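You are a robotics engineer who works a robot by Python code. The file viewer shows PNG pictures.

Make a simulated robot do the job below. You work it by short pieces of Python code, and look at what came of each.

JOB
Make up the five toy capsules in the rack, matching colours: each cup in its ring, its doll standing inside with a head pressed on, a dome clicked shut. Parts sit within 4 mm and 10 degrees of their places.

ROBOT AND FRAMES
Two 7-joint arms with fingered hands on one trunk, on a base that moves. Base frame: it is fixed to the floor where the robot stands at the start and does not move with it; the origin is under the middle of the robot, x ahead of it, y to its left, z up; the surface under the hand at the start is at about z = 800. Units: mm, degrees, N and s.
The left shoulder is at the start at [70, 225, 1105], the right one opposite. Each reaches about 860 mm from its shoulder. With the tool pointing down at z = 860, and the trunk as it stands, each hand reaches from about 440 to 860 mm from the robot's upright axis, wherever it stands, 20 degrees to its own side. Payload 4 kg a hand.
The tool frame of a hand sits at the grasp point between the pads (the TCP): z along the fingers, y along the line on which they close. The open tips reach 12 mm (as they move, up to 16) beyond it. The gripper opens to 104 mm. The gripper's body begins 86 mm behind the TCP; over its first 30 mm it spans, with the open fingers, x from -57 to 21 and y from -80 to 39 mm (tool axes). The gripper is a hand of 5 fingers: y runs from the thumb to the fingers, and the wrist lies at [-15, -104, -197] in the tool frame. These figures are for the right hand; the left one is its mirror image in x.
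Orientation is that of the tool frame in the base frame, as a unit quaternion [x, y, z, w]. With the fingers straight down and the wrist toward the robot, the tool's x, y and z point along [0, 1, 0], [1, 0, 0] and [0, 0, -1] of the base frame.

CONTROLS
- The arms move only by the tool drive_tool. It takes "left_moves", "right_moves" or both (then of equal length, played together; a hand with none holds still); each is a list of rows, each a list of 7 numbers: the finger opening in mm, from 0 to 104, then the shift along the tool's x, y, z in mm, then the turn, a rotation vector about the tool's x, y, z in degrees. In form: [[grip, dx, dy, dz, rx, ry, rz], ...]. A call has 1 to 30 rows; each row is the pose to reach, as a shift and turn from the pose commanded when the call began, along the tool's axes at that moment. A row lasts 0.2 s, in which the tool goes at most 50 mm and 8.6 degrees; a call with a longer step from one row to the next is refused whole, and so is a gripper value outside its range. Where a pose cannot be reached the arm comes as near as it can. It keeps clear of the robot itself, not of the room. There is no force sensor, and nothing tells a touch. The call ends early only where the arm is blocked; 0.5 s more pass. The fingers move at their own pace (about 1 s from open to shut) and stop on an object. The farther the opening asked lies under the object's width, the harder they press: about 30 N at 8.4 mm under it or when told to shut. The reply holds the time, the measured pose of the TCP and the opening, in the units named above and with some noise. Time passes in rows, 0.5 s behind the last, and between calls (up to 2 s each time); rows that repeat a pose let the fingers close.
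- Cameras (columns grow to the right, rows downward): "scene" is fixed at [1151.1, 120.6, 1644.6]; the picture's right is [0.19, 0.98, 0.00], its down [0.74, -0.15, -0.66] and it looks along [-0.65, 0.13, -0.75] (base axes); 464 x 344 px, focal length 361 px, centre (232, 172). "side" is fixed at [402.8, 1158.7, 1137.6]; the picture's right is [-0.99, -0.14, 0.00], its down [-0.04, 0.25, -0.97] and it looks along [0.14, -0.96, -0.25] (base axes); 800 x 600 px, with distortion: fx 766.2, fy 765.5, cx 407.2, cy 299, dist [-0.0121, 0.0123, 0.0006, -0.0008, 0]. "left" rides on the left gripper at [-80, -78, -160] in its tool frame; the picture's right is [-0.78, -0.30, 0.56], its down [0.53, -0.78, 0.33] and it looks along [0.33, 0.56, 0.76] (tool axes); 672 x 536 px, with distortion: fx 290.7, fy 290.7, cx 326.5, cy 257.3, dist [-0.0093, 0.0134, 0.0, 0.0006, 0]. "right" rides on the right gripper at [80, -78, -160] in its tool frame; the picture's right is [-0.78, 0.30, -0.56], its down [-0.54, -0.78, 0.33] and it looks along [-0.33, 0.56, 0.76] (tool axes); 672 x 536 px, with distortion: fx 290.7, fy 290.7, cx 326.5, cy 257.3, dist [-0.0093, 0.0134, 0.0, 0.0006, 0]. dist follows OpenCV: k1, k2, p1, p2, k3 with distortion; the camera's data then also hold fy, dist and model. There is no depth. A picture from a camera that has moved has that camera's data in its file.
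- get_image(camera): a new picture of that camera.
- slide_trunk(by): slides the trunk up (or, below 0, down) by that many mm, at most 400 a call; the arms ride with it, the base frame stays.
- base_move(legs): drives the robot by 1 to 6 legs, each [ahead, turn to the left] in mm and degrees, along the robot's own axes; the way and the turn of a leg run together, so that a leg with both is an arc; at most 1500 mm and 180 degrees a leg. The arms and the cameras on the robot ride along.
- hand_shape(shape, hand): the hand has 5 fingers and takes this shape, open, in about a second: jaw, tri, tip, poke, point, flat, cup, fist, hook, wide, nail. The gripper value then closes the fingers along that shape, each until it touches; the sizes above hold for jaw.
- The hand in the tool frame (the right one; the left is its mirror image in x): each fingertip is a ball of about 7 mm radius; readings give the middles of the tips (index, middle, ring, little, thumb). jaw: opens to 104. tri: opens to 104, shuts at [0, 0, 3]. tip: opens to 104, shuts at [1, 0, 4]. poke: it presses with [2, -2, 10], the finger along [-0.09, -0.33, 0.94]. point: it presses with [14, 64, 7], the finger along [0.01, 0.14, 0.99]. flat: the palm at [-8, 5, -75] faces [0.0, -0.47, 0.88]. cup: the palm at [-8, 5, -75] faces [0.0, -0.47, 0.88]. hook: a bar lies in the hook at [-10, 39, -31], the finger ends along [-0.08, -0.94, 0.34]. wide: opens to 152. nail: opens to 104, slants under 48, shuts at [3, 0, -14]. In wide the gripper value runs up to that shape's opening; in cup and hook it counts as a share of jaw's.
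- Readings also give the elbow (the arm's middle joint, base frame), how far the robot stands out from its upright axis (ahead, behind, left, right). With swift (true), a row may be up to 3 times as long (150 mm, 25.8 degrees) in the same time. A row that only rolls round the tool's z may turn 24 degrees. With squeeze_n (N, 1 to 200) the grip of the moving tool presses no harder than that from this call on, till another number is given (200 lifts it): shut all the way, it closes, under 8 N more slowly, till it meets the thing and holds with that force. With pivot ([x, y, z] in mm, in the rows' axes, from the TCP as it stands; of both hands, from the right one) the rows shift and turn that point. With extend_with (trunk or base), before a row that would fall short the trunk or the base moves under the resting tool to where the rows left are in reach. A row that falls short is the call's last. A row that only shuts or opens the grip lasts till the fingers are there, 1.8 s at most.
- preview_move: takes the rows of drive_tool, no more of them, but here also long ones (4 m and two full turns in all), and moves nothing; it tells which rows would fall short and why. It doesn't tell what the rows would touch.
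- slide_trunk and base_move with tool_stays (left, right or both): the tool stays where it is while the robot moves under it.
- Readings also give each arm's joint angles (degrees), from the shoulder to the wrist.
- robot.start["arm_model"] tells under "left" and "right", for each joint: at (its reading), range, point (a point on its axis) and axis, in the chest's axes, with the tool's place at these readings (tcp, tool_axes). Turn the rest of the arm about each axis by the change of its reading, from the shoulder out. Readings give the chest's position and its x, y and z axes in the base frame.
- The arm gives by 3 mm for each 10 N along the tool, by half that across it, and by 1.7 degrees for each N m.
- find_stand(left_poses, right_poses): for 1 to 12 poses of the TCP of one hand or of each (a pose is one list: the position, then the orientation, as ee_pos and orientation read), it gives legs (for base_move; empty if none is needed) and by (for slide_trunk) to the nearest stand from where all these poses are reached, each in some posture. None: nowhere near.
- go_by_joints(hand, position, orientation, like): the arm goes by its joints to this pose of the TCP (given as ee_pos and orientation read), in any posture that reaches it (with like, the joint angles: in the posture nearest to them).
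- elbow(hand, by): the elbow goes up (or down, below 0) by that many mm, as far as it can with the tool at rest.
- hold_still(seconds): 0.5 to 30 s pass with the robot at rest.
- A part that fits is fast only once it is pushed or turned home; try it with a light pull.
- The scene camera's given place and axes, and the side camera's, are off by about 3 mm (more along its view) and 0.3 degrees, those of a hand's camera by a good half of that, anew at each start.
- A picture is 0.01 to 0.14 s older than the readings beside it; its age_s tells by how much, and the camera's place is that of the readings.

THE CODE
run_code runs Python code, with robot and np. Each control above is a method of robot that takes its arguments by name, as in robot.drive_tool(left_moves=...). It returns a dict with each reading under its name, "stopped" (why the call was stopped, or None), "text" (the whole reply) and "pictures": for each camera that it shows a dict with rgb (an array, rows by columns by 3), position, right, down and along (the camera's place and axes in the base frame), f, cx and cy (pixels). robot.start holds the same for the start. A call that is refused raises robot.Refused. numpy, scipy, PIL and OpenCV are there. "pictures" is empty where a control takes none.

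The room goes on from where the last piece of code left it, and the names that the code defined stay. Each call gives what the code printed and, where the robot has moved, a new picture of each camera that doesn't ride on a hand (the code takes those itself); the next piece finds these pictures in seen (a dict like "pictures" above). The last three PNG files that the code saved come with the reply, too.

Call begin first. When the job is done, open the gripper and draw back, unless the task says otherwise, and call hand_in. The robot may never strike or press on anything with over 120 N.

Request:
begin()

```text
The code runs in /workdir/runs/start0.
time_s: 0.0
left_ee_pos: [391.7, 429.2, 1070.9]
left_orientation: [0.707, 0.707, 0.0, 0.0]
left_width: 103.7
left_shape: jaw
left_fingertips: [[-6.3, 58.1, 3.1], [11.5, 58.2, 4.6], [28.0, 60.7, -0.5], [43.1, 56.4, -18.8], [0.2, -58.4, 1.6]]
left_joint angles: [14.6, 75.3, 31.7, 121.2, 82.6, -104.3, 23.5]
left_elbow: [105.3, 547.7, 1039.3]
right_ee_pos: [548.5, -3.8, 1119.4]
right_orientation: [0.707, 0.707, -0.001, 0.001]
right_width: 103.8
right_shape: jaw
right_fingertips: [[5.7, 57.6, 2.7], [-10.6, 59.3, 3.9], [-28.1, 59.5, -0.1], [-43.6, 57.3, -18.6], [-0.4, -59.0, 1.9]]
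right_joint angles: [105.5, 16.0, -71.4, 91.1, -110.8, 102.0, -110.5]
right_elbow: [375.5, -299.4, 1195.3]
trunk travel left (down, up): [-600.0, 340.0]
robot x, y, heading: [2.0, 0.8, -0.0]
stands out: [624.0, 270.0, 618.0, 368.0]
chest position: [-0.8, 0.8, 1105.1]
chest axes: [[1.0, 0.0, -0.0002], [0.0, 1.0, -0.0002], [0.0002, 0.0002, 1.0]]
at 0 s; pictures: scene, side
```

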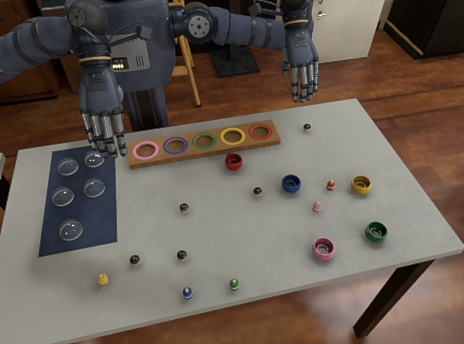

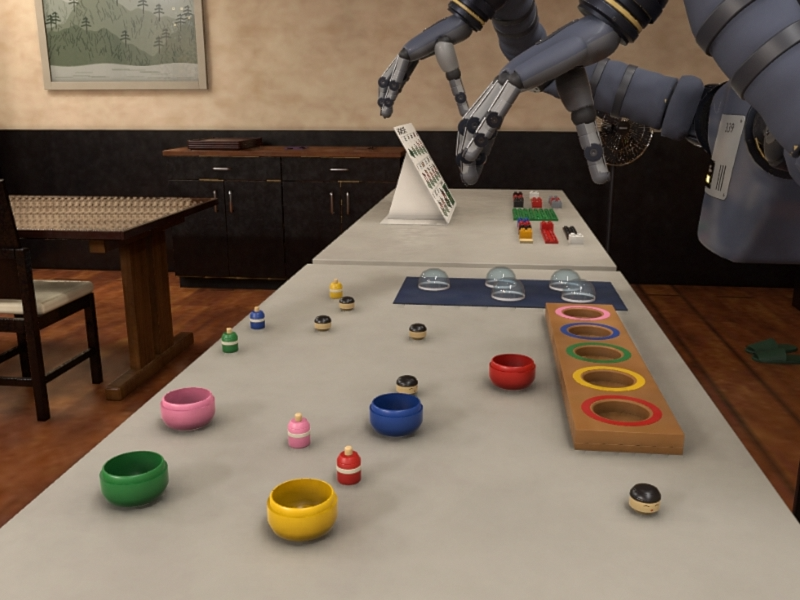

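```python
import numpy as np, cv2, json
from PIL import Image
print(robot.start.keys())
print(robot.start['arm_model'])
P={}
for c in ['scene','side','left','right']:
    r=robot.get_image(camera=c)
    p=r['pictures'][c]; P[c]=p
    print(c,{k:v for k,v in p.items() if k!='rgb'})
Image.fromarray(P['scene']['rgb']).resize((464*3,344*3),Image.LANCZOS).save('scene.png')
Image.fromarray(np.hstack([P['left']['rgb'],P['right']['rgb']])).save('hands.png')
Image.fromarray(P['side']['rgb'][240:570,80:720]).resize((640*2,330*2),Image.LANCZOS).save('side.png')
```

```text
dict_keys(['stopped', 'text', 'time_s', 'left_ee_pos', 'left_orientation', 'left_width', 'left_shape', 'left_fingertips', 'left_joint angles', 'left_elbow', 'right_ee_pos', 'right_orientation', 'right_width', 'right_shape', 'right_fingertips', 'right_joint angles', 'right_elbow', 'trunk travel left (down, up)', 'robot x, y, heading', 'stands out', 'chest position', 'chest axes', 'pictures', 'arm_model'])
{'left': {'at': [14.62, 75.34, 31.7, 121.18, 82.63, -104.25, 23.54], 'range': [[-66.0, 170.0], [-23.0, 147.0], [-147.0, 147.0], [2.0, 144.0], [-164.0, 164.0], [-115.0, 115.0], [-172.0, 172.0]], 'point': [[69.8, 154.8, 0.1], [69.8, 224.8, 0.1], [76.2, 320.6, -24.1], [104.8, 546.7, -66.5], [168.8, 526.2, 9.2], [287.1, 444.6, 163.4], [320.2, 444.6, 119.5]], 'axis': [[0.0, -1.0, -0.0002], [0.9676, 0.0, 0.2526], [-0.0639, -0.9675, 0.2447], [0.7163, -0.2152, -0.6637], [-0.5614, 0.3872, -0.7314], [-0.3191, -0.9167, -0.2404], [-0.6019, 0.0001, 0.7986]], 'slides': [False, False, False, False, False, False, False], 'tcp': [391.6, 429.6, -33.9], 'tool_axes': [[0.0001, 1.0, 0.0], [1.0, -0.0001, 0.0001], [0.0001, 0.0, -1.0]]}, 'right': {'at': [105.53, 15.98, -71.44, 91.07, -110.84, 101.96, -110.51], 'range': [[-66.0, 170.0],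 [-23.0, 147.0], [-147.0, 147.0], [2.0, 144.0], [-164.0, 164.0], [-115.0, 115.0], [-172.0, 172.0]], 'point': [[69.8, -155.2, 0.0], [69.8, -225.2, 0.0], [161.5, -252.5, 25.5], [378.8, -297.8, 92.5], [412.2, -212.1, 134.7], [443.6, -18.9, 213.1], [476.7, -18.9, 169.2]], 'axis': [[0.0, -1.0, -0.0002], [0.2678, 0.0002, -0.9635], [0.9263, -0.2753, 0.2574], [-0.3383, -0.3061, 0.8899], [0.1489, 0.9163, 0.3718], [-0.748, 0.3503, -0.5637], [0.6019, 0.0001, -0.7986]], 'slides': [False, False, False, False, False, False, False], 'tcp': [548.0, -3.9, 15.8], 'tool_axes': [[-0.0001, 1.0, 0.0001], [1.0, 0.0001, 0.0001], [0.0001, 0.0001, -1.0]]}}
scene {'position': array([1151.1,  120.6, 1644.6]), 'right': array([0.1938, 0.981 , 0.    ]), 'down': array([ 0.7375, -0.1457, -0.6595]), 'along': array([-0.647 ,  0.1278, -0.7517]), 'f': 361.4, 'cx': 232.0, 'cy': 172.0, 'age_s': 0.102}
side {'position': array([ 402.8, 1158.7, 1137.6]), 'right': array([-0.9895, -0.1447,  0.    ]), 'down': array([-0.0368,  0.2514, -0.9672]), 'along': array([ 0.14 , -0.957, -0.254]), 'f': 766.2, 'cx': 407.2, 'cy': 299.0, 'fy': 765.5, 'dist': array([-0.0121,  0.0123,  0.0006, -0.0008,  0.    ]), 'model': 'radial', 'age_s': 0.06}
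left {'position': array([ 313.5,  348.4, 1230.7]), 'right': array([-0.2961, -0.7769, -0.5555]), 'down': array([-0.7767,  0.5344, -0.3332]), 'along': array([ 0.5558,  0.3328, -0.7618]), 'f': 290.7, 'cx': 326.5, 'cy': 257.3, 'fy': 290.7, 'dist': array([-0.0093,  0.0134,  0.    ,  0.0006,  0.    ]), 'model': 'radial', 'age_s': 0.037}
right {'position': array([ 469.5,   76.8, 1281.4]), 'right': array([ 0.2963, -0.7763,  0.5562]), 'down': array([-0.7765, -0.535 , -0.333 ]), 'along': array([ 0.556 , -0.3333, -0.7614]), 'f': 290.7, 'cx': 326.5, 'cy': 257.3, 'fy': 290.7, 'dist': array([-0.0093,  0.0134,  0.    ,  0.0006,  0.    ]), 'model': 'radial', 'age_s': 0.042}
at 0 s; pictures: scene.png, hands.png, side.png
```

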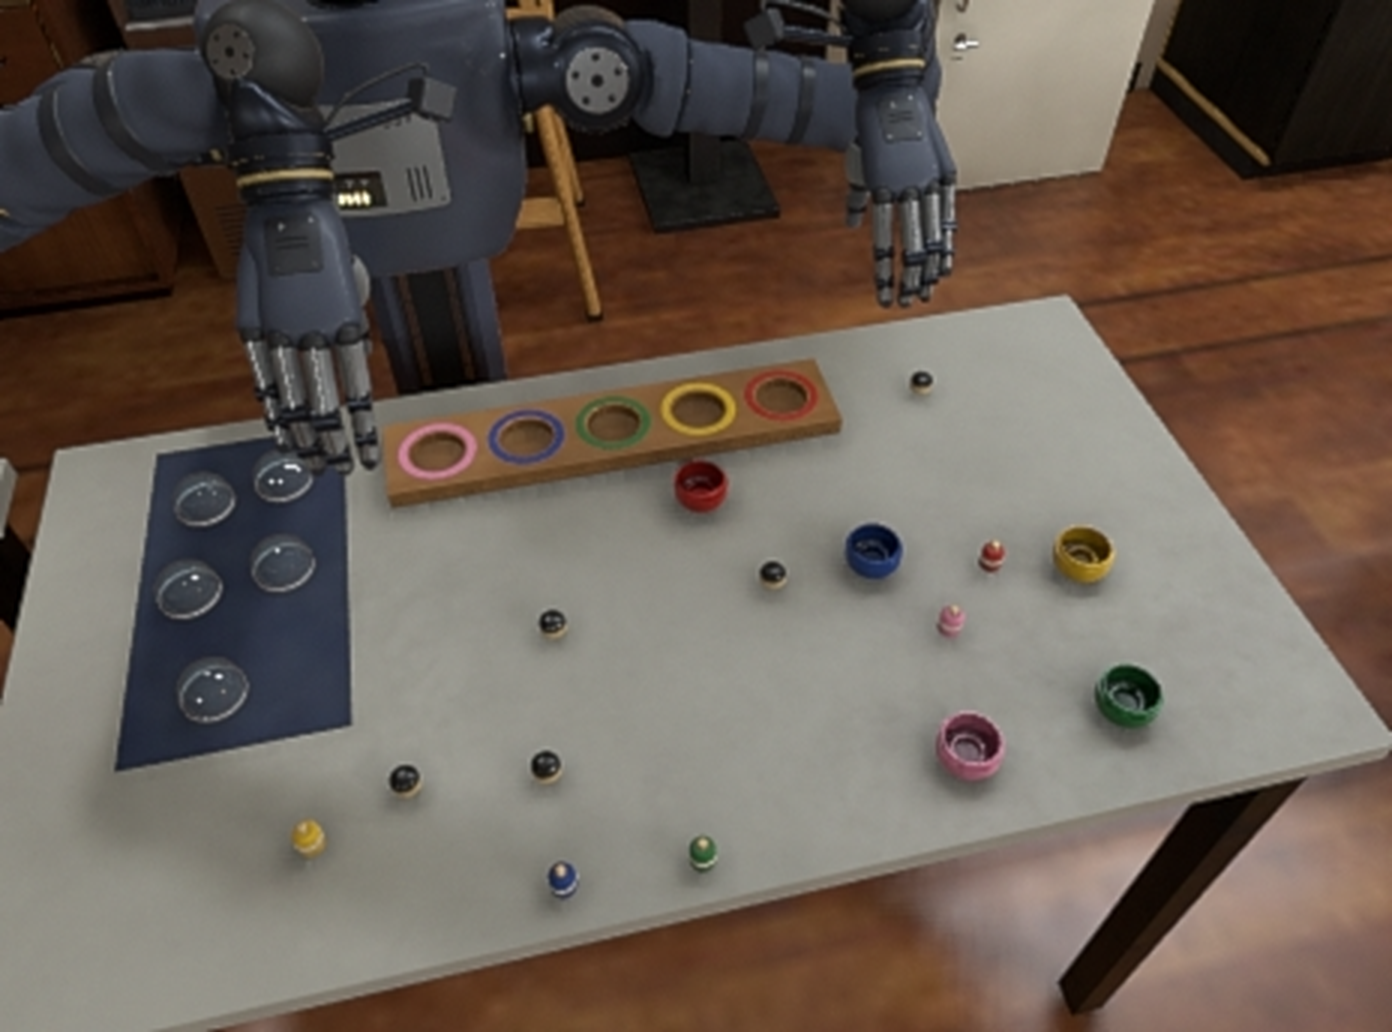

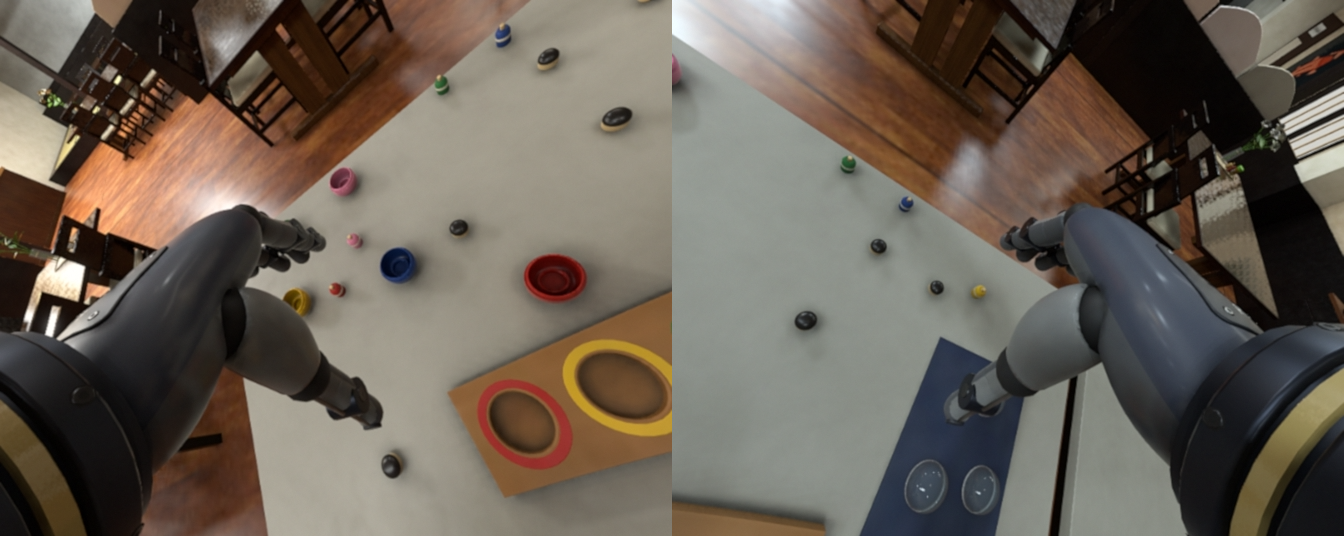

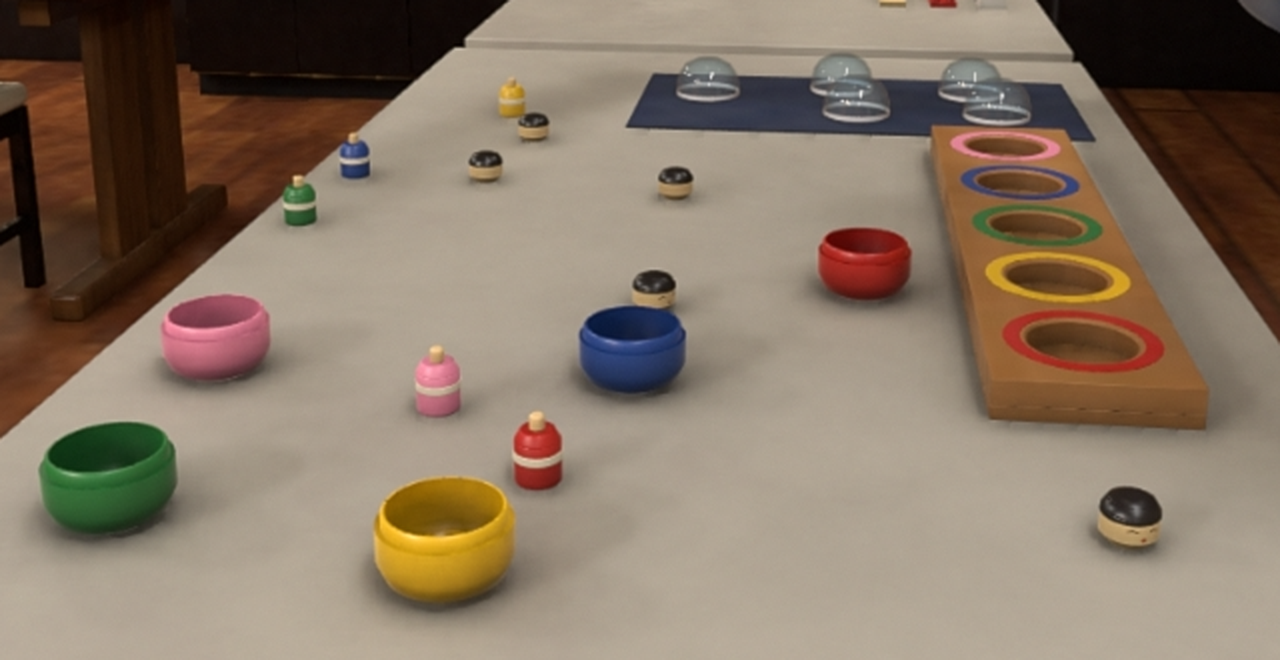

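```python
from scipy.spatial.transform import Rotation as Rot
from scipy.optimize import least_squares
def camK(p):
    return np.array([[p['f'],0,p['cx']],[0,p.get('fy',p['f']),p['cy']],[0,0,1.]]), np.array(p.get('dist',np.zeros(5)),float)
def camR(p):
    M=np.array([p['right'],p['down'],p['along']],float)
    U,S,Vt=np.linalg.svd(M); return U@Vt
def ray(p,uv):
    K,d=camK(p)
    n=cv2.undistortPoints(np.array([[uv]],float),K,d)[0,0]
    v=camR(p).T@np.array([n[0],n[1],1.]); return np.array(p['position'],float), v/np.linalg.norm(v)
def proj(p,X):
    K,d=camK(p); X=np.atleast_2d(np.array(X,float))
    Y=(X-np.array(p['position']))@camR(p).T
    return cv2.projectPoints(Y,np.zeros(3),np.zeros(3),K,d)[0][:,0]
def onz(p,uv,z):
    o,v=ray(p,uv); return o+v*(z-o[2])/v[2]
def tri(obs):
    A=np.zeros((3,3));b=np.zeros(3)
    rs=[ray(p,uv) for p,uv in obs]
    for o,v in rs:
        M=np.eye(3)-np.outer(v,v);A+=M;b+=M@o
    X=np.linalg.solve(A,b)
    return X,[float(np.linalg.norm(np.cross(X-o,v))) for o,v in rs]
np.set_printoptions(precision=1,suppress=True,linewidth=160)
sc=lambda u,v:((u+.5)/3-.5,(v+.5)/3-.5)
sd=lambda u,v:((u+.5)/2-.5+80,(v+.5)/2-.5+240)
obs={
'ring_pink':((437,451),(1005,146)),'ring_blue':((526,436),(1020,182)),'ring_green':((613,422),(1037,225)),'ring_yellow':((698,408),(1058,277)),'ring_red':((781,395),(1083,340)),
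'cuprim_red':((701,478),(864,241)),'cuprim_blue':((874,542),(632,324)),'cuprim_yellow':((1085,546),(445,505)),'cuprim_green':((1130,688),(107,447)),'cuprim_pink':((971,738),(215,312)),
'peg_red':((994,545),(537,414)),'peg_pink':((953,609),(437,348)),'peg_green':((703,840),(298,177)),'peg_blue':((561,866),(353,134)),'peg_yellow':((307,825),(511,79)),
'head0':((921,382),(1130,517)),'head1':((772,574),(654,290)),'head2':((552,624),(675,182)),'head3':((546,767),(485,165)),'head4':((404,781),(533,126)),
'dome0':((283,480),(997,112)),'dome1':((205,503),(970,91)),'dome2':((283,566),(856,110)),'dome3':((189,593),(842,86)),'dome4':((213,692),(708,90)),
'rackcorner':((839,421),(988,383)),'rackcorner_b':((839,432),(989,418)),'matc':((351,724),(627,127)),'matc2':((117,770),(653,74)),
}
G={}
for k,(a,b) in obs.items():
    X,e=tri([(P['scene'],sc(*a)),(P['side'],sd(*b))]); G[k]=X
    print(k,X,np.round(e,1))
Image.fromarray(P['side']['rgb'][400:560,230:400]).resize((170*6,160*6),Image.BICUBIC).save('a.png')
Image.fromarray(P['side']['rgb'][255:345,400:640]).resize((240*5,90*5),Image.BICUBIC).save('b.png')
Image.fromarray(P['side']['rgb'][370:530,540:700]).resize((160*6,160*6),Image.BICUBIC).save('c.png')
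```

```text
ring_pink [299.9   7.  821.8] [1.8 1.8]
ring_blue [296.4 102.2 822.4] [2. 2.]
ring_green [293.3 197.3 822.5] [2.1 2.1]
ring_yellow [290.  292.5 822.7] [2.3 2.3]
ring_red [287.2 387.5 823. ] [2.2 2.2]
cuprim_red [403.1 273.3 832.3] [2. 2.]
cuprim_blue [520.4 422.4 832.4] [2.5 2.5]
cuprim_yellow [564.4 622.3 832.8] [1.9 1.9]
cuprim_green [722.8 593.3 832. ] [2.4 2.4]
cuprim_pink [742.4 438.8 831.9] [2. 2.]
peg_red [546.2 535.7 832.8] [1.9 1.9]
peg_pink [611.8 469.9 832.9] [1.9 1.9]
peg_green [788.4 198.4 832.8] [2.2 2.2]
peg_blue [788.1  86.1 833.1] [2.3 2.3]
peg_yellow [ 713.8 -109.2  832.6] [1.2 1.2]
head0 [286.5 553.5 812.5] [2.7 2.7]
head1 [524.  320.1 811.9] [2.3 2.3]
head2 [541.  103.  811.4] [1.8 1.8]
head3 [688.2  82.1 811.5] [1.5 1.5]
head4 [678.  -36.6 811. ] [1.6 1.6]
dome0 [ 294.6 -157.1  806.3] [0.9 0.9]
dome1 [ 313.2 -234.7  806.1] [1.5 1.5]
dome2 [ 415.3 -150.7  805.8] [1.8 1.8]
dome3 [ 430.5 -238.8  805.3] [0.9 0.9]
dome4 [ 551.8 -205.   805.5] [1.3 1.3]
rackcorner [338.4 440.7 819.9] [3.2 3.2]
rackcorner_b [337.2 442.9 801.9] [3. 3.]
matc [607.  -83.5 800.6] [1.8 1.8]
matc2 [ 614.  -280.   801.4] [1.4 1.4]
at 0 s; pictures: a.png, b.png, c.png
```

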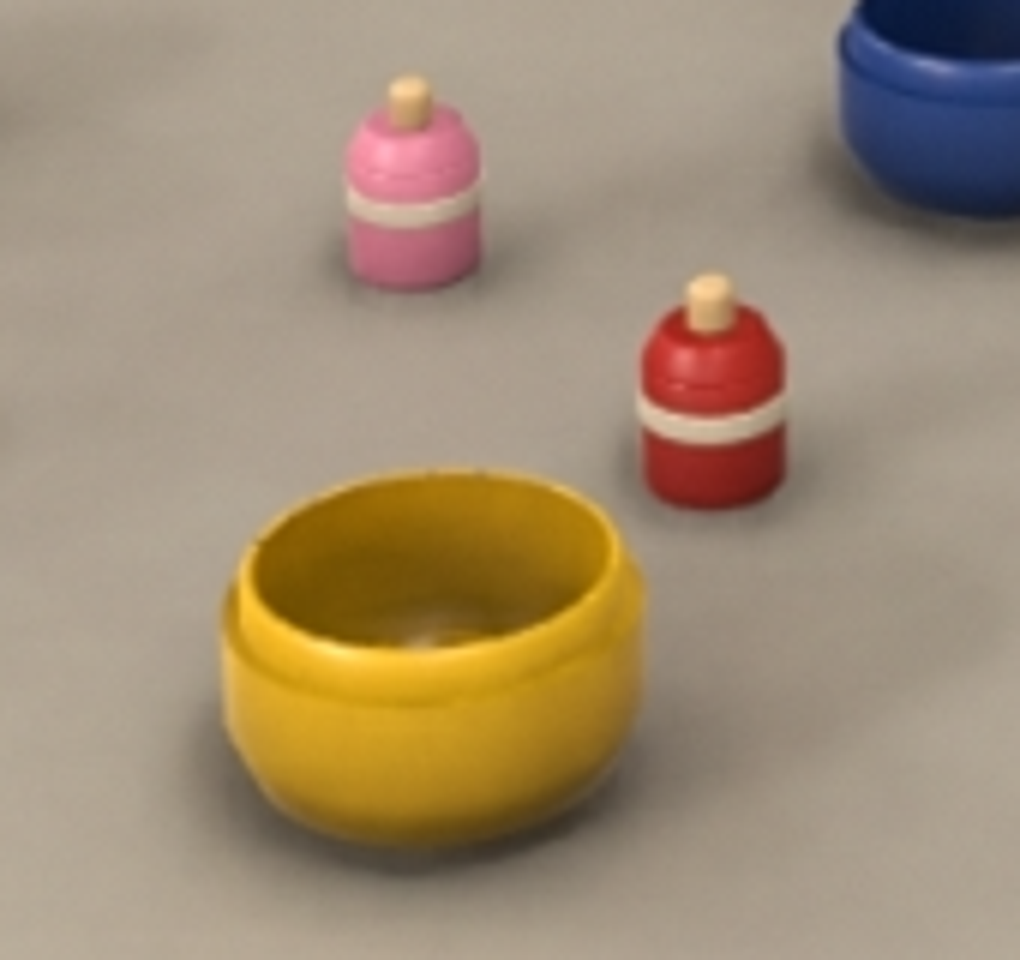

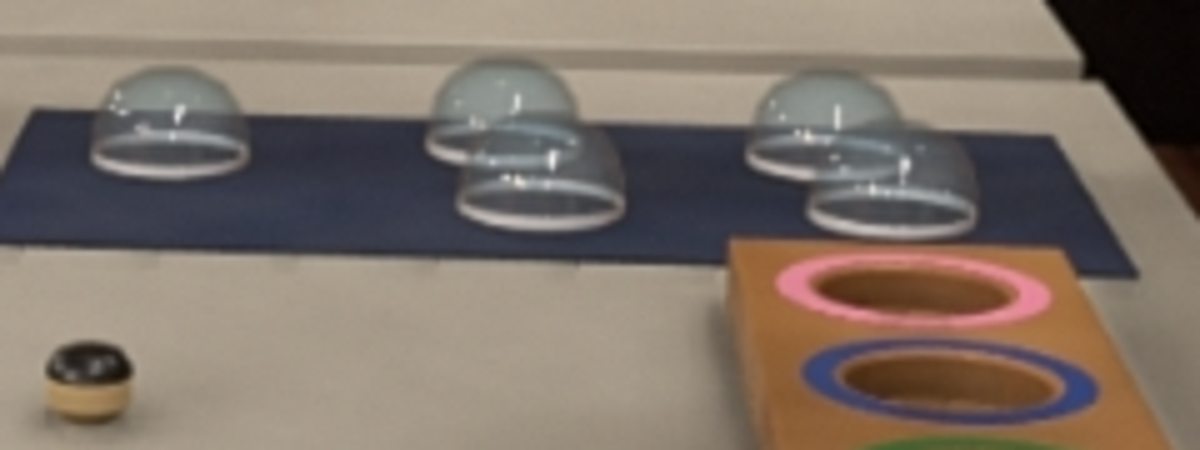

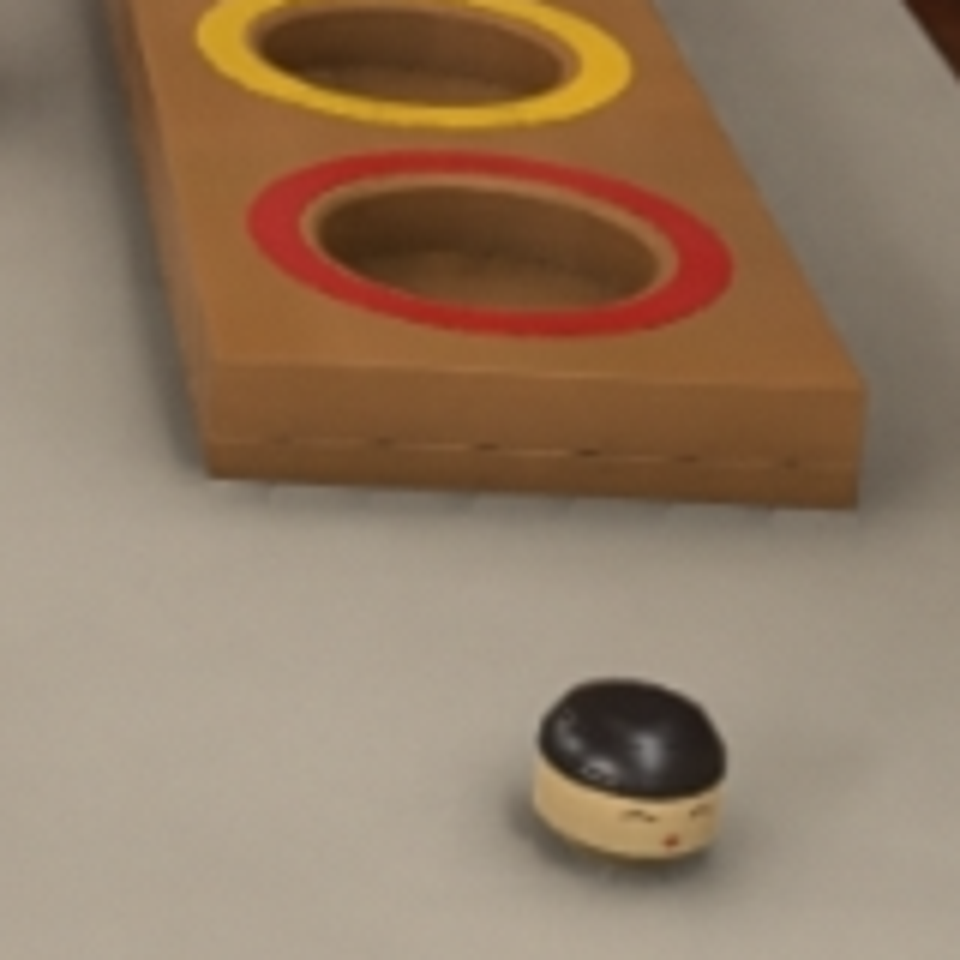

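```python
AM=robot.start['arm_model']
def fk(hand,q,full=False):
    m=AM[hand]; R=np.eye(3); t=np.zeros(3); pts=[]
    for i in range(7):
        a=np.array(m['axis'][i]);a=a/np.linalg.norm(a);p=np.array(m['point'][i])
        pts.append(R@p+t)
        Ri=Rot.from_rotvec(a*np.radians(q[i]-m['at'][i])).as_matrix()
        t=t+R@(p-Ri@p);R=R@Ri
    X=R@np.array(m['tcp'])+t; Rt=R@np.array(m['tool_axes']).T
    return (X,Rt,np.array(pts)) if full else (X,Rt)
R0=np.array([[0,1,0],[1,0,0],[0,0,-1.]]).T
def Ryaw(yaw): return Rot.from_euler('z',yaw,degrees=True).as_matrix()@R0
def quat(R): return Rot.from_matrix(R).as_quat().tolist()
for h in ['left','right']:
    print(fk(h,robot.start[h+'_joint angles'],True))
for nm,uv in [('easel',(594,316)),('stand1',(650,228)),('stand2',(778,215)),('cab',(165,285)),('cab2',(0,310))]:
    print(nm,onz(P['scene'],sc(*uv),0))
for nm,uv in [('t1',(56,452)),('t2',(1067,296)),('t3',(1385,735)),('t4',(160,1020))]:
    print(nm,onz(P['scene'],sc(*uv),800))
for h,yaws in [('left',[0,-30,-60,-90]),('right',[0,30,60,90])]:
  for yaw in yaws:
    poses=[[G[k][0],G[k][1],840]+quat(Ryaw(yaw)) for k in ['ring_pink','ring_green','ring_red']]
    r=robot.find_stand(**{h+'_poses':poses})
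    print(h,yaw,r['text'])
```

```text
(array([391.5, 429.6, -34.2]), array([[ 0.,  1., -0.],
       [ 1., -0.,  0.],
       [ 0., -0., -1.]]), array([[ 69.8, 154.8,   0.1],
       [ 69.8, 224.8,   0.1],
       [ 76.2, 320.6, -24.2],
       [104.8, 546.6, -66.7],
       [168.8, 526.2,   9. ],
       [287.2, 444.6, 163.2],
       [320.2, 444.6, 119.2]]))
(array([547.7,  -4. ,  15.7]), array([[-0.,  1., -0.],
       [ 1.,  0.,  0.],
       [ 0., -0., -1.]]), array([[  69.8, -155.2,    0. ],
       [  69.8, -225.2,   -0. ],
       [ 161.5, -252.5,   25.4],
       [ 378.8, -297.9,   92.3],
       [ 412.2, -212.2,  134.6],
       [ 443.6,  -19.1,  213.1],
       [ 476.6,  -19.1,  169.2]]))
easel [-944.6  281.6    0. ]
stand1 [-1281.8   475.      0. ]
stand2 [-1275.    820.3     0. ]
cab [-1272.7  -747.8     0. ]
cab2 [-1246.6 -1127.9     0. ]
t1 [ 195.5 -405.3  800. ]
t2 [150.7 794.2 800. ]
t3 [792.3 809.3 800. ]
t4 [ 831.  -219.3  800. ]
left 0 legs: []
by: 200.0
left -30 legs: []
by: 200.0
left -60 legs: []
by: 100.0
left -90 legs: []
by: 0.0
right 0 legs: [[0.0, -56.3], [-270.4, 0.0], [0.0, 56.3]]
by: 0.0
right 30 legs: [[0.0, -45.0], [-212.1, 0.0], [0.0, 45.0]]
by: 0.0
right 60 legs: [[0.0, -45.0], [-106.1, 0.0], [0.0, 45.0]]
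by: 0.0
right 90 legs: [[0.0, -90.0], [-75.0, 0.0], [0.0, 90.0]]
by: 0.0
at 0 s; pictures: scene, side
```

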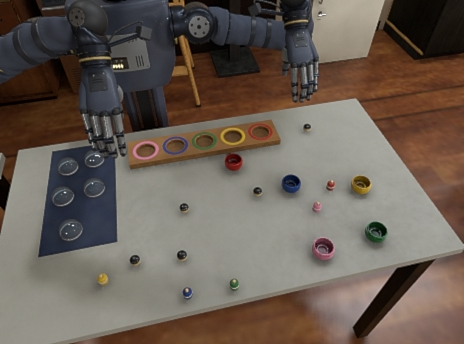

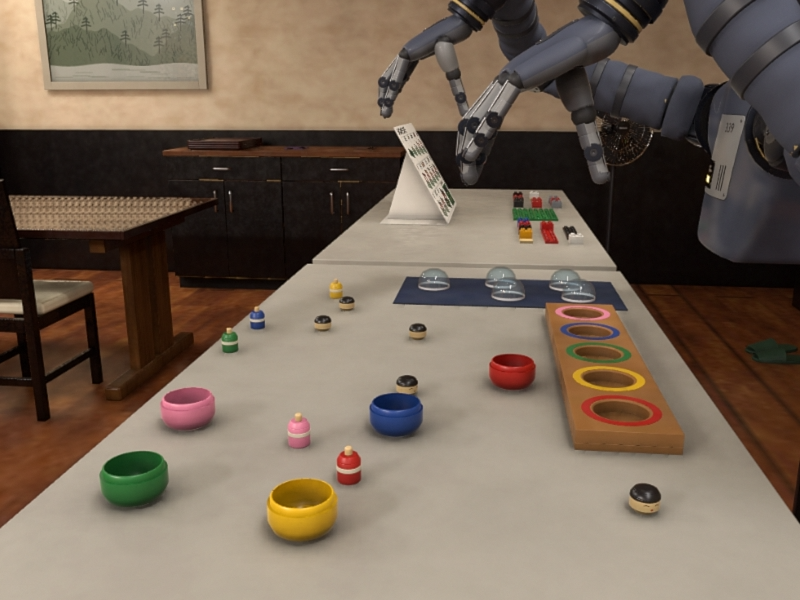

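```python
S=dict(robot.start)
def upd(r):
    global S
    for k,v in r.items():
        if k not in('pictures','text'): S[k]=v
    if r.get('stopped'): print('STOPPED',r['stopped'])
    return r
r=upd(robot.hand_shape(shape='tri',hand='left')); r=upd(robot.hand_shape(shape='tip',hand='right'))
print(r['text'])
ims=[]
for g in [104,80,58,40,27,22,8,0]:
    r=upd(robot.drive_tool(left_moves=[[g,0,0,0,0,0,0]]*2,right_moves=[[g,0,0,0,0,0,0]]*2))
    print(g,r['left_width'],r['left_fingertips']);print('  ',r['right_width'],r['right_fingertips'])
    if g in(58,22):
        ims.append([robot.get_image(camera=c)['pictures'][c]['rgb'] for c in['left','right','side']])
print(r['text'])
Image.fromarray(np.vstack([np.hstack(i[:2]) for i in ims])).save('a.png')
Image.fromarray(np.vstack([i[2][:220,340:700] for i in ims])).resize((360*3,440*3),Image.BICUBIC).save('b.png')
```

```text
time_s: 1.8
left_ee_pos: [391.7, 429.2, 1070.9]
left_orientation: [0.707, 0.707, 0.0, 0.0]
left_width: 102.0
left_shape: tri
left_fingertips: [[-7.8, 57.5, 2.4], [8.8, 59.4, 4.2], [25.0, -8.0, -54.4], [35.9, -7.7, -61.1], [0.2, -59.9, 2.8]]
left_joint angles: [14.6, 75.3, 31.7, 121.2, 82.6, -104.3, 23.5]
left_elbow: [105.3, 547.7, 1039.3]
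right_ee_pos: [548.4, -3.8, 1119.5]
right_orientation: [0.707, 0.707, -0.001, 0.001]
right_width: 103.3
right_shape: tip
right_fingertips: [[0.4, 58.0, 2.8], [-9.3, -3.7, -42.3], [-25.4, -8.0, -50.6], [-37.0, -8.8, -54.7], [-0.4, -59.0, 1.9]]
right_joint angles: [105.5, 16.0, -71.4, 91.1, -110.8, 102.0, -110.5]
right_elbow: [375.5, -299.4, 1195.3]
trunk travel left (down, up): [-600.0, 340.0]
robot x, y, heading: [2.0, 0.8, -0.0]
stands out: [615.0, 270.0, 618.0, 368.0]
chest position: [-0.9, 0.8, 1105.1]
chest axes: [[1.0, 0.0, -0.0001], [0.0, 1.0, -0.0002], [0.0001, 0.0002, 1.0]]
104 102.0 [[-7.8, 57.5, 2.4], [8.8, 59.4, 4.2], [25.0, -8.0, -54.4], [35.9, -7.7, -61.1], [0.2, -59.9, 2.8]]
   103.9 [[1.0, 57.8, 1.7], [-8.3, -4.1, -46.6], [-25.3, -6.9, -55.4], [-35.3, -7.8, -61.2], [-0.1, -59.9, 2.6]]
80 79.0 [[-8.7, 45.4, 4.2], [9.1, 46.8, 4.2], [25.2, -6.9, -55.1], [36.9, -8.1, -61.9], [-0.2, -48.0, 3.3]]
   82.3 [[0.9, 47.5, 3.5], [-8.3, -4.1, -46.6], [-25.3, -6.9, -55.4], [-36.9, -8.1, -62.0], [-1.0, -48.0, 3.4]]
58 57.3 [[-8.6, 35.8, 3.4], [9.2, 35.6, 3.7], [25.2, -6.9, -55.1], [35.6, -8.6, -62.3], [-0.2, -36.9, 2.6]]
   56.6 [[1.7, 35.5, 3.6], [-8.3, -4.1, -46.6], [-25.3, -7.2, -56.5], [-37.7, -8.5, -61.8], [0.3, -36.5, 3.8]]
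40 38.7 [[-9.4, 27.1, 4.1], [8.3, 27.2, 3.9], [25.2, -6.9, -55.1], [37.7, -8.2, -61.3], [-0.6, -27.4, 3.1]]
   38.1 [[1.5, 27.3, 3.8], [-8.3, -4.1, -46.6], [-25.6, -7.4, -55.4], [-36.4, -8.4, -60.7], [-0.5, -27.7, 3.1]]
27 24.2 [[-8.3, 19.8, 4.4], [9.4, 20.1, 4.0], [25.2, -6.9, -55.1], [36.1, -8.4, -61.2], [-0.1, -20.4, 3.1]]
   24.1 [[-0.3, 19.9, 3.8], [-8.3, -4.1, -46.6], [-25.6, -7.4, -55.4], [-35.8, -8.1, -61.9], [-0.4, -21.1, 3.1]]
22 21.2 [[-8.7, 18.7, 3.8], [9.2, 18.6, 4.0], [25.2, -6.9, -55.1], [37.2, -7.6, -61.1], [-0.1, -18.7, 2.7]]
   20.5 [[-0.6, 17.5, 3.9], [-8.3, -4.1, -46.6], [-25.6, -7.4, -55.4], [-35.8, -8.1, -61.9], [0.3, -18.7, 3.0]]
8 7.3 [[-7.7, 10.6, 4.5], [9.1, 11.2, 4.0], [25.2, -6.9, -55.1], [36.2, -8.1, -62.5], [0.0, -11.1, 3.2]]
   9.9 [[0.9, 10.8, 3.8], [-8.3, -4.1, -46.6], [-25.6, -7.4, -55.4], [-35.8, -8.1, -61.9], [0.4, -11.1, 3.3]]
0 0.0 [[-8.4, 2.1, 3.1], [10.1, -6.3, -2.4], [24.7, -7.3, -59.9], [36.2, -7.3, -65.7], [0.3, 7.4, -1.7]]
   0.0 [[2.5, 3.1, 2.8], [-9.3, -3.8, -51.0], [-24.9, -7.0, -58.8], [-35.5, -7.8, -64.9], [-3.5, -1.4, 0.6]]
time_s: 11.3
left_ee_pos: [391.7, 429.2, 1070.9]
left_orientation: [0.707, 0.707, 0.0, 0.0]
left_width: 0.0
left_shape: tri
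left_fingertips: [[-8.4, 2.1, 3.1], [10.1, -6.3, -2.4], [24.7, -7.3, -59.9], [36.2, -7.3, -65.7], [0.3, 7.4, -1.7]]
left_joint angles: [14.6, 75.3, 31.7, 121.2, 82.6, -104.3, 23.5]
left_elbow: [105.3, 547.7, 1039.3]
right_ee_pos: [548.4, -3.8, 1119.4]
right_orientation: [0.707, 0.707, -0.001, 0.001]
right_width: 0.0
right_shape: tip
right_fingertips: [[2.5, 3.1, 2.8], [-9.3, -3.8, -51.0], [-24.9, -7.0, -58.8], [-35.5, -7.8, -64.9], [-3.5, -1.4, 0.6]]
right_joint angles: [105.5, 16.0, -71.4, 91.1, -110.8, 102.0, -110.5]
right_elbow: [375.5, -299.4, 1195.3]
left joints allow a turn about the tool's z of: [90.0, -160.0]
right joints allow a turn about the tool's z of: [80.0, -50.0]
trunk travel left (down, up): [-600.0, 340.0]
robot x, y, heading: [2.0, 0.8, -0.0]
stands out: [591.0, 270.0, 618.0, 368.0]
chest position: [-0.8, 0.8, 1105.1]
chest axes: [[1.0, 0.0, -0.0001], [0.0, 1.0, -0.0002], [0.0001, 0.0002, 1.0]]
at 11 s; pictures: scene, side, a.png, b.png
```

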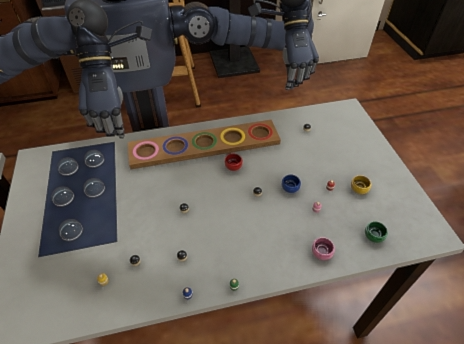

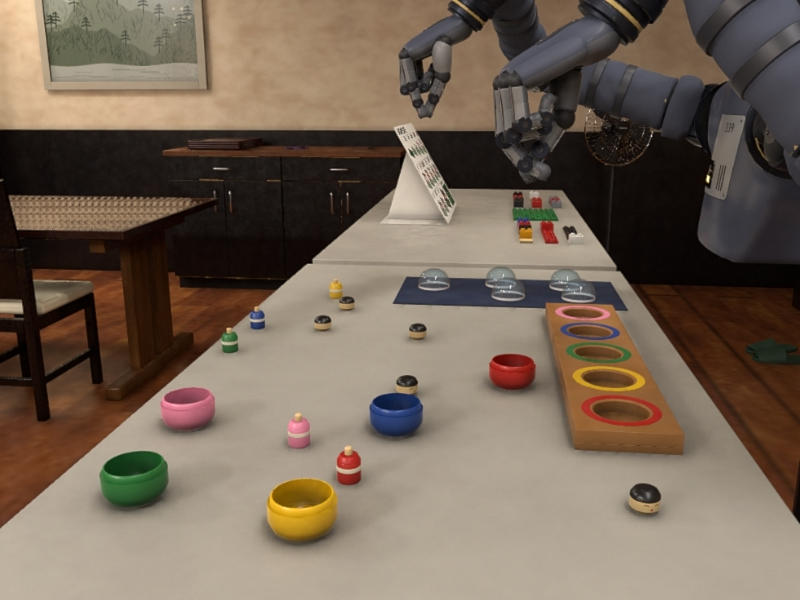

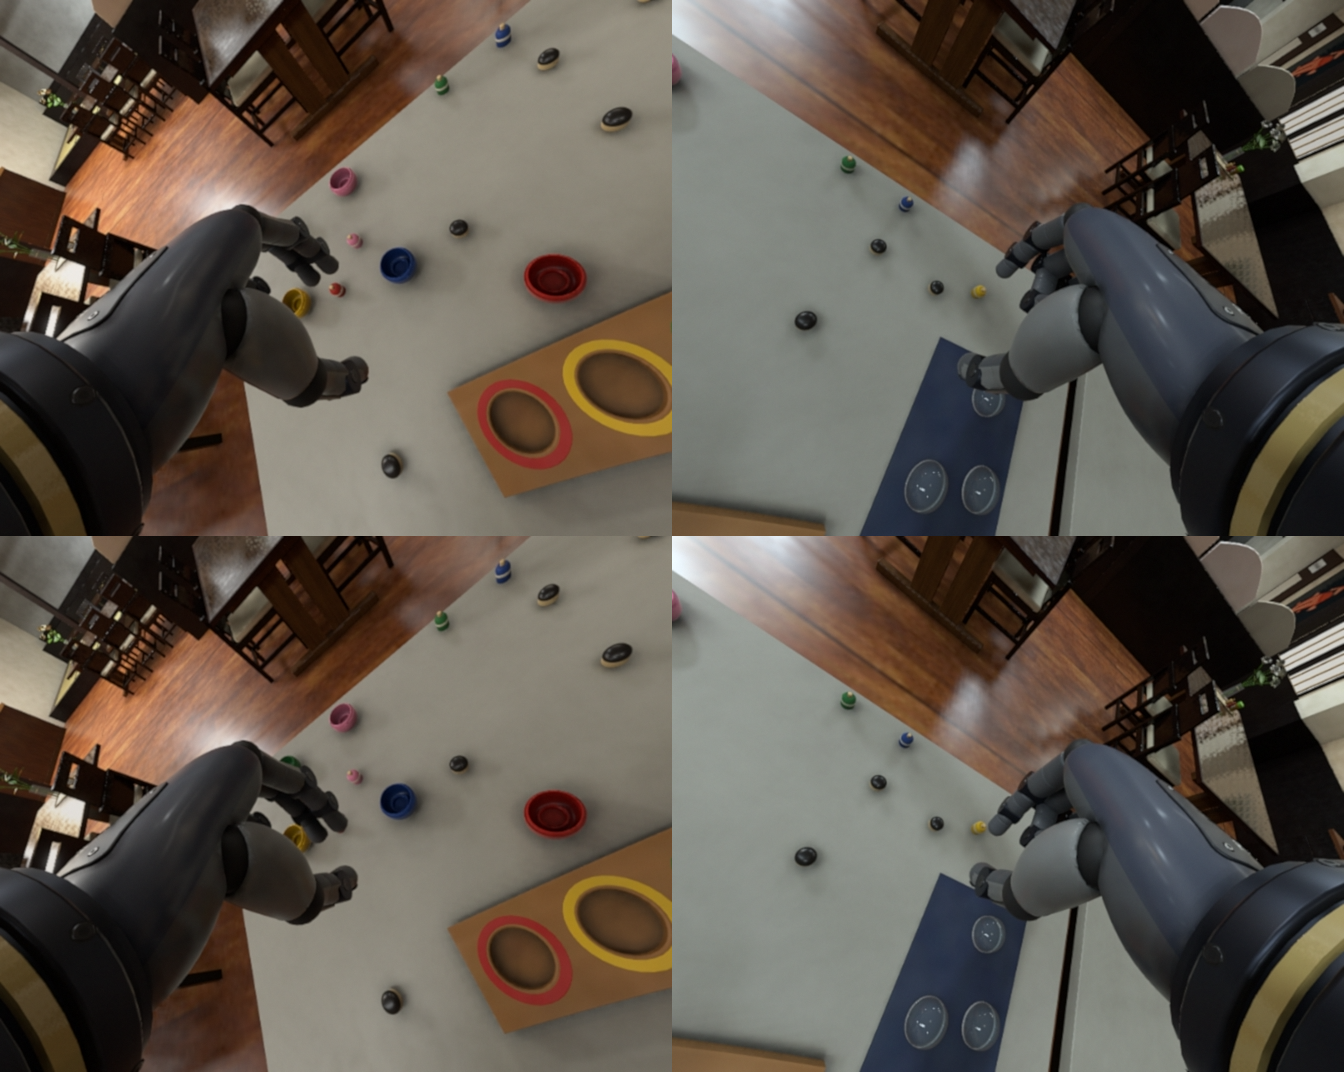

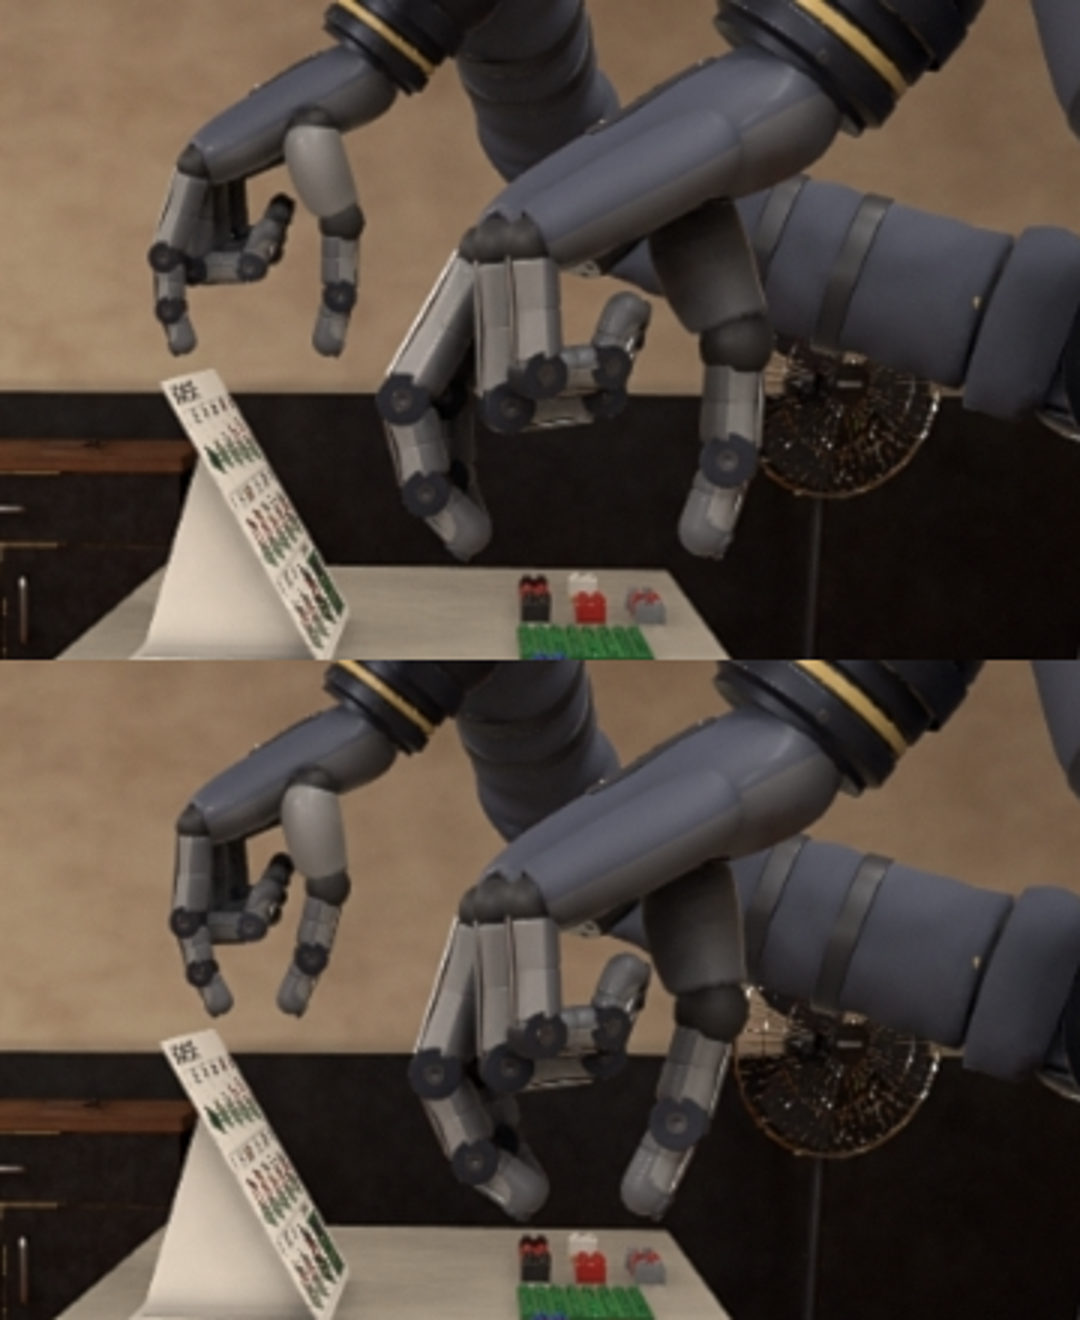

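```python
r=upd(robot.drive_tool(left_moves=[[80,0,0,0,0,0,0]]*2,right_moves=[[80,0,0,0,0,0,0]]*2))
def ik(hand,X,R,t=0,base=(0,0,0),q0=None,n=1):
    Rb=Rot.from_euler('z',base[2],degrees=True).as_matrix()
    Xc=Rb.T@(np.array(X)-np.array([base[0],base[1],1105+t])); Rc=Rb.T@R
    rg=np.array(AM[hand]['range']); mid=rg.mean(1); hw=(rg[:,1]-rg[:,0])/2
    def f(q):
        x,r=fk(hand,q)
        return np.r_[x-Xc,200*Rot.from_matrix(r@Rc.T).as_rotvec(),0.5*((q-mid)/hw)**3]
    q0=np.array(AM['left']['at'] if q0 is None else q0,float)
    s=least_squares(f,np.clip(q0,rg[:,0]+1,rg[:,1]-1),bounds=(rg[:,0],rg[:,1]),max_nfev=60)
    q=s.x; return q,np.linalg.norm(s.fun[:6]),np.minimum(q-rg[:,0],rg[:,1]-q).min(),fk(hand,q,True)[2][3]+[0,0,1105+t]
for t in [0,100,200]:
  for k in ['ring_pink','ring_green','ring_red','cuprim_red','cuprim_yellow','cuprim_pink']:
    for yaw in [30,0,-45,-90]:
        q,e,m,el=ik('left',[G[k][0],G[k][1],835],Ryaw(yaw),t)
        if e<1: print(t,k,yaw,q.round(0),'m %.0f'%m,el.round(0))
```

```text
0 ring_pink 30 [ 104.   -6. -113.  132.   76.  -98.  168.] m 4 [ 387.  170. 1179.]
0 ring_pink 0 [  95.    5. -112.  141.   52. -101.  139.] m 3 [ 399.  236. 1129.]
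0 ring_pink -90 [ 47.  35. -63. 136.  66. -75.  -3.] m 8 [282. 400. 922.]
0 ring_green -90 [  6.  67. -14. 139.  92. -73. -40.] m 5 [102. 527. 976.]
0 ring_red -45 [-37.  42.  51. 131.  87. -87. -39.] m 13 [-61. 457. 910.]
0 ring_red -90 [-36.  62.  40. 119. 107. -93. -76.] m 22 [ -3. 522. 980.]
0 cuprim_red 30 [  27.   58.  -39.  142.   28. -107.   84.] m 2 [167. 499. 949.]
0 cuprim_red 0 [ 12.  71. -24. 142.  39. -77.  57.] m 2 [112. 534. 995.]
0 cuprim_red -45 [ -2.  65.  -1. 130.  74. -67.  -9.] m 14 [ 86. 524. 965.]
0 cuprim_red -90 [ 27.  67. -29. 113. 103. -78. -59.] m 31 [148. 526. 993.]
0 cuprim_yellow 30 [ 29.  55.  -1.  73.  40. -72.  16.] m 43 [180. 495. 950.]
0 cuprim_yellow 0 [ 34.  56.  -0.  61.  61. -72. -25.] m 43 [191. 498. 964.]
0 cuprim_pink 30 [ 62.  29. -28.  46.  21. -69.  29.] m 44 [338. 375. 984.]
0 cuprim_pink 0 [ 69.  36. -46.  39.  59. -58.  -6.] m 37 [ 331.  408. 1019.]
100 ring_pink 30 [ -17.  -11.  -52.  124.  -58. -101.   55.] m 12 [-13. 145. 895.]
100 ring_pink 0 [  -3.    8.  -59.  133.  -30. -102.   48.] m 11 [ 63. 256. 876.]
100 ring_pink -45 [ 24.  32. -70. 137.  13. -80.  37.] m 7 [192. 386. 943.]
100 ring_pink -90 [ 25.  32. -57. 127.  53. -74. -20.] m 17 [200. 388. 949.]
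100 ring_green -45 [-26.  57. -11. 143.  40. -56.   2.] m 1 [   8.  499. 1031.]
100 ring_green -90 [ -9.  52. -12. 131.  76. -76. -53.] m 13 [ 57. 481. 997.]
100 ring_red 30 [-36.  13.  28. 143.  13. -77.  23.] m 1 [-104.  309.  937.]
100 ring_red 0 [-36.  14.  39. 137.  43. -75. -14.] m 7 [-101.  319.  938.]
100 ring_red -45 [-36.  33.  39. 123.  76. -80. -52.] m 21 [-76. 414. 977.]
100 ring_red -90 [-34.  59.  24. 111.  98. -83. -87.] m 32 [  -6.  513. 1062.]
100 cuprim_red 30 [ 18.  58. -49. 133.  13. -92.  89.] m 11 [ 140.  497. 1031.]
100 cuprim_red 0 [ -6.  56. -20. 133.  21. -70.  49.] m 11 [  68.  496. 1016.]
100 cuprim_red -45 [ -8.  55.  -6. 122.  64. -60. -18.] m 22 [  61.  495. 1014.]
100 cuprim_red -90 [ 13.  56. -22. 106.  91. -78. -67.] m 37 [ 130.  495. 1024.]
100 cuprim_yellow 30 [ 24.  52.  -7.  65.  40. -57.  17.] m 58 [ 172.  485. 1028.]
100 cuprim_yellow 0 [ 30.  47.   7.  52.  55. -64. -35.] m 50 [ 200.  467. 1022.]
100 cuprim_pink 30 [ 58.  24. -25.  33.  17. -54.  28.] m 31 [ 339.  350. 1059.]
100 cuprim_pink 0 [ 63.  25. -22.  21.  44. -48. -22.] m 19 [ 347.  359. 1084.]
200 ring_pink 30 [-11.   1. -55. 111. -46. -96.  76.] m 19 [ 19. 213. 979.]
200 ring_pink 0 [ -8.  13. -58. 118. -31. -83.  57.] m 26 [ 37. 284. 982.]
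200 ring_pink -45 [ -1.  26. -55. 122.   4. -63.  17.] m 22 [  78.  357. 1002.]
200 ring_pink -90 [  6.  24. -46. 114.  45. -70. -41.] m 30 [ 115.  347. 1001.]
200 ring_green 30 [-22.  30. -36. 130. -27. -85.  76.] m 14 [ -25.  377. 1027.]
200 ring_green 0 [-20.  47. -39. 132. -14. -65.  63.] m 12 [   4.  457. 1079.]
200 ring_green -45 [-25.  50. -21. 127.  34. -44.  -6.] m 17 [  -5.  473. 1100.]
200 ring_green -90 [-14.  39. -13. 117.  67. -75. -68.] m 27 [  26.  429. 1049.]
200 ring_red 30 [-42.  22.  14. 127.   3. -57.  39.] m 17 [-120.  351. 1065.]
200 ring_red 0 [-43.  22.  24. 122.  37. -49.  -9.] m 22 [-122.  356. 1070.]
200 ring_red -45 [-32.  25.  30. 110.  68. -74. -66.] m 34 [ -70.  373. 1045.]
200 ring_red -90 [-25.  52.   9.  99.  89. -79. -96.] m 36 [   2.  485. 1113.]
200 cuprim_red 30 [ -6.  39. -30. 119.  -5. -79.  73.] m 25 [  62.  427. 1044.]
200 cuprim_red 0 [-11.  47. -24. 119.  10. -56.  45.] m 25 [  44.  461. 1075.]
200 cuprim_red -45 [ -8.  52. -18. 109.  60. -47. -26.] m 35 [  61.  480. 1095.]
200 cuprim_red -90 [  7.  43. -18.  93.  79. -78. -80.] m 37 [ 117.  446. 1064.]
200 cuprim_yellow 30 [ 26.  40.   2.  48.  32. -46.   5.] m 46 [ 198.  437. 1086.]
200 cuprim_yellow 0 [ 37.  40.  10.  29.  53. -52. -53.] m 27 [ 236.  439. 1116.]
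at 12 s; pictures: scene, side
```

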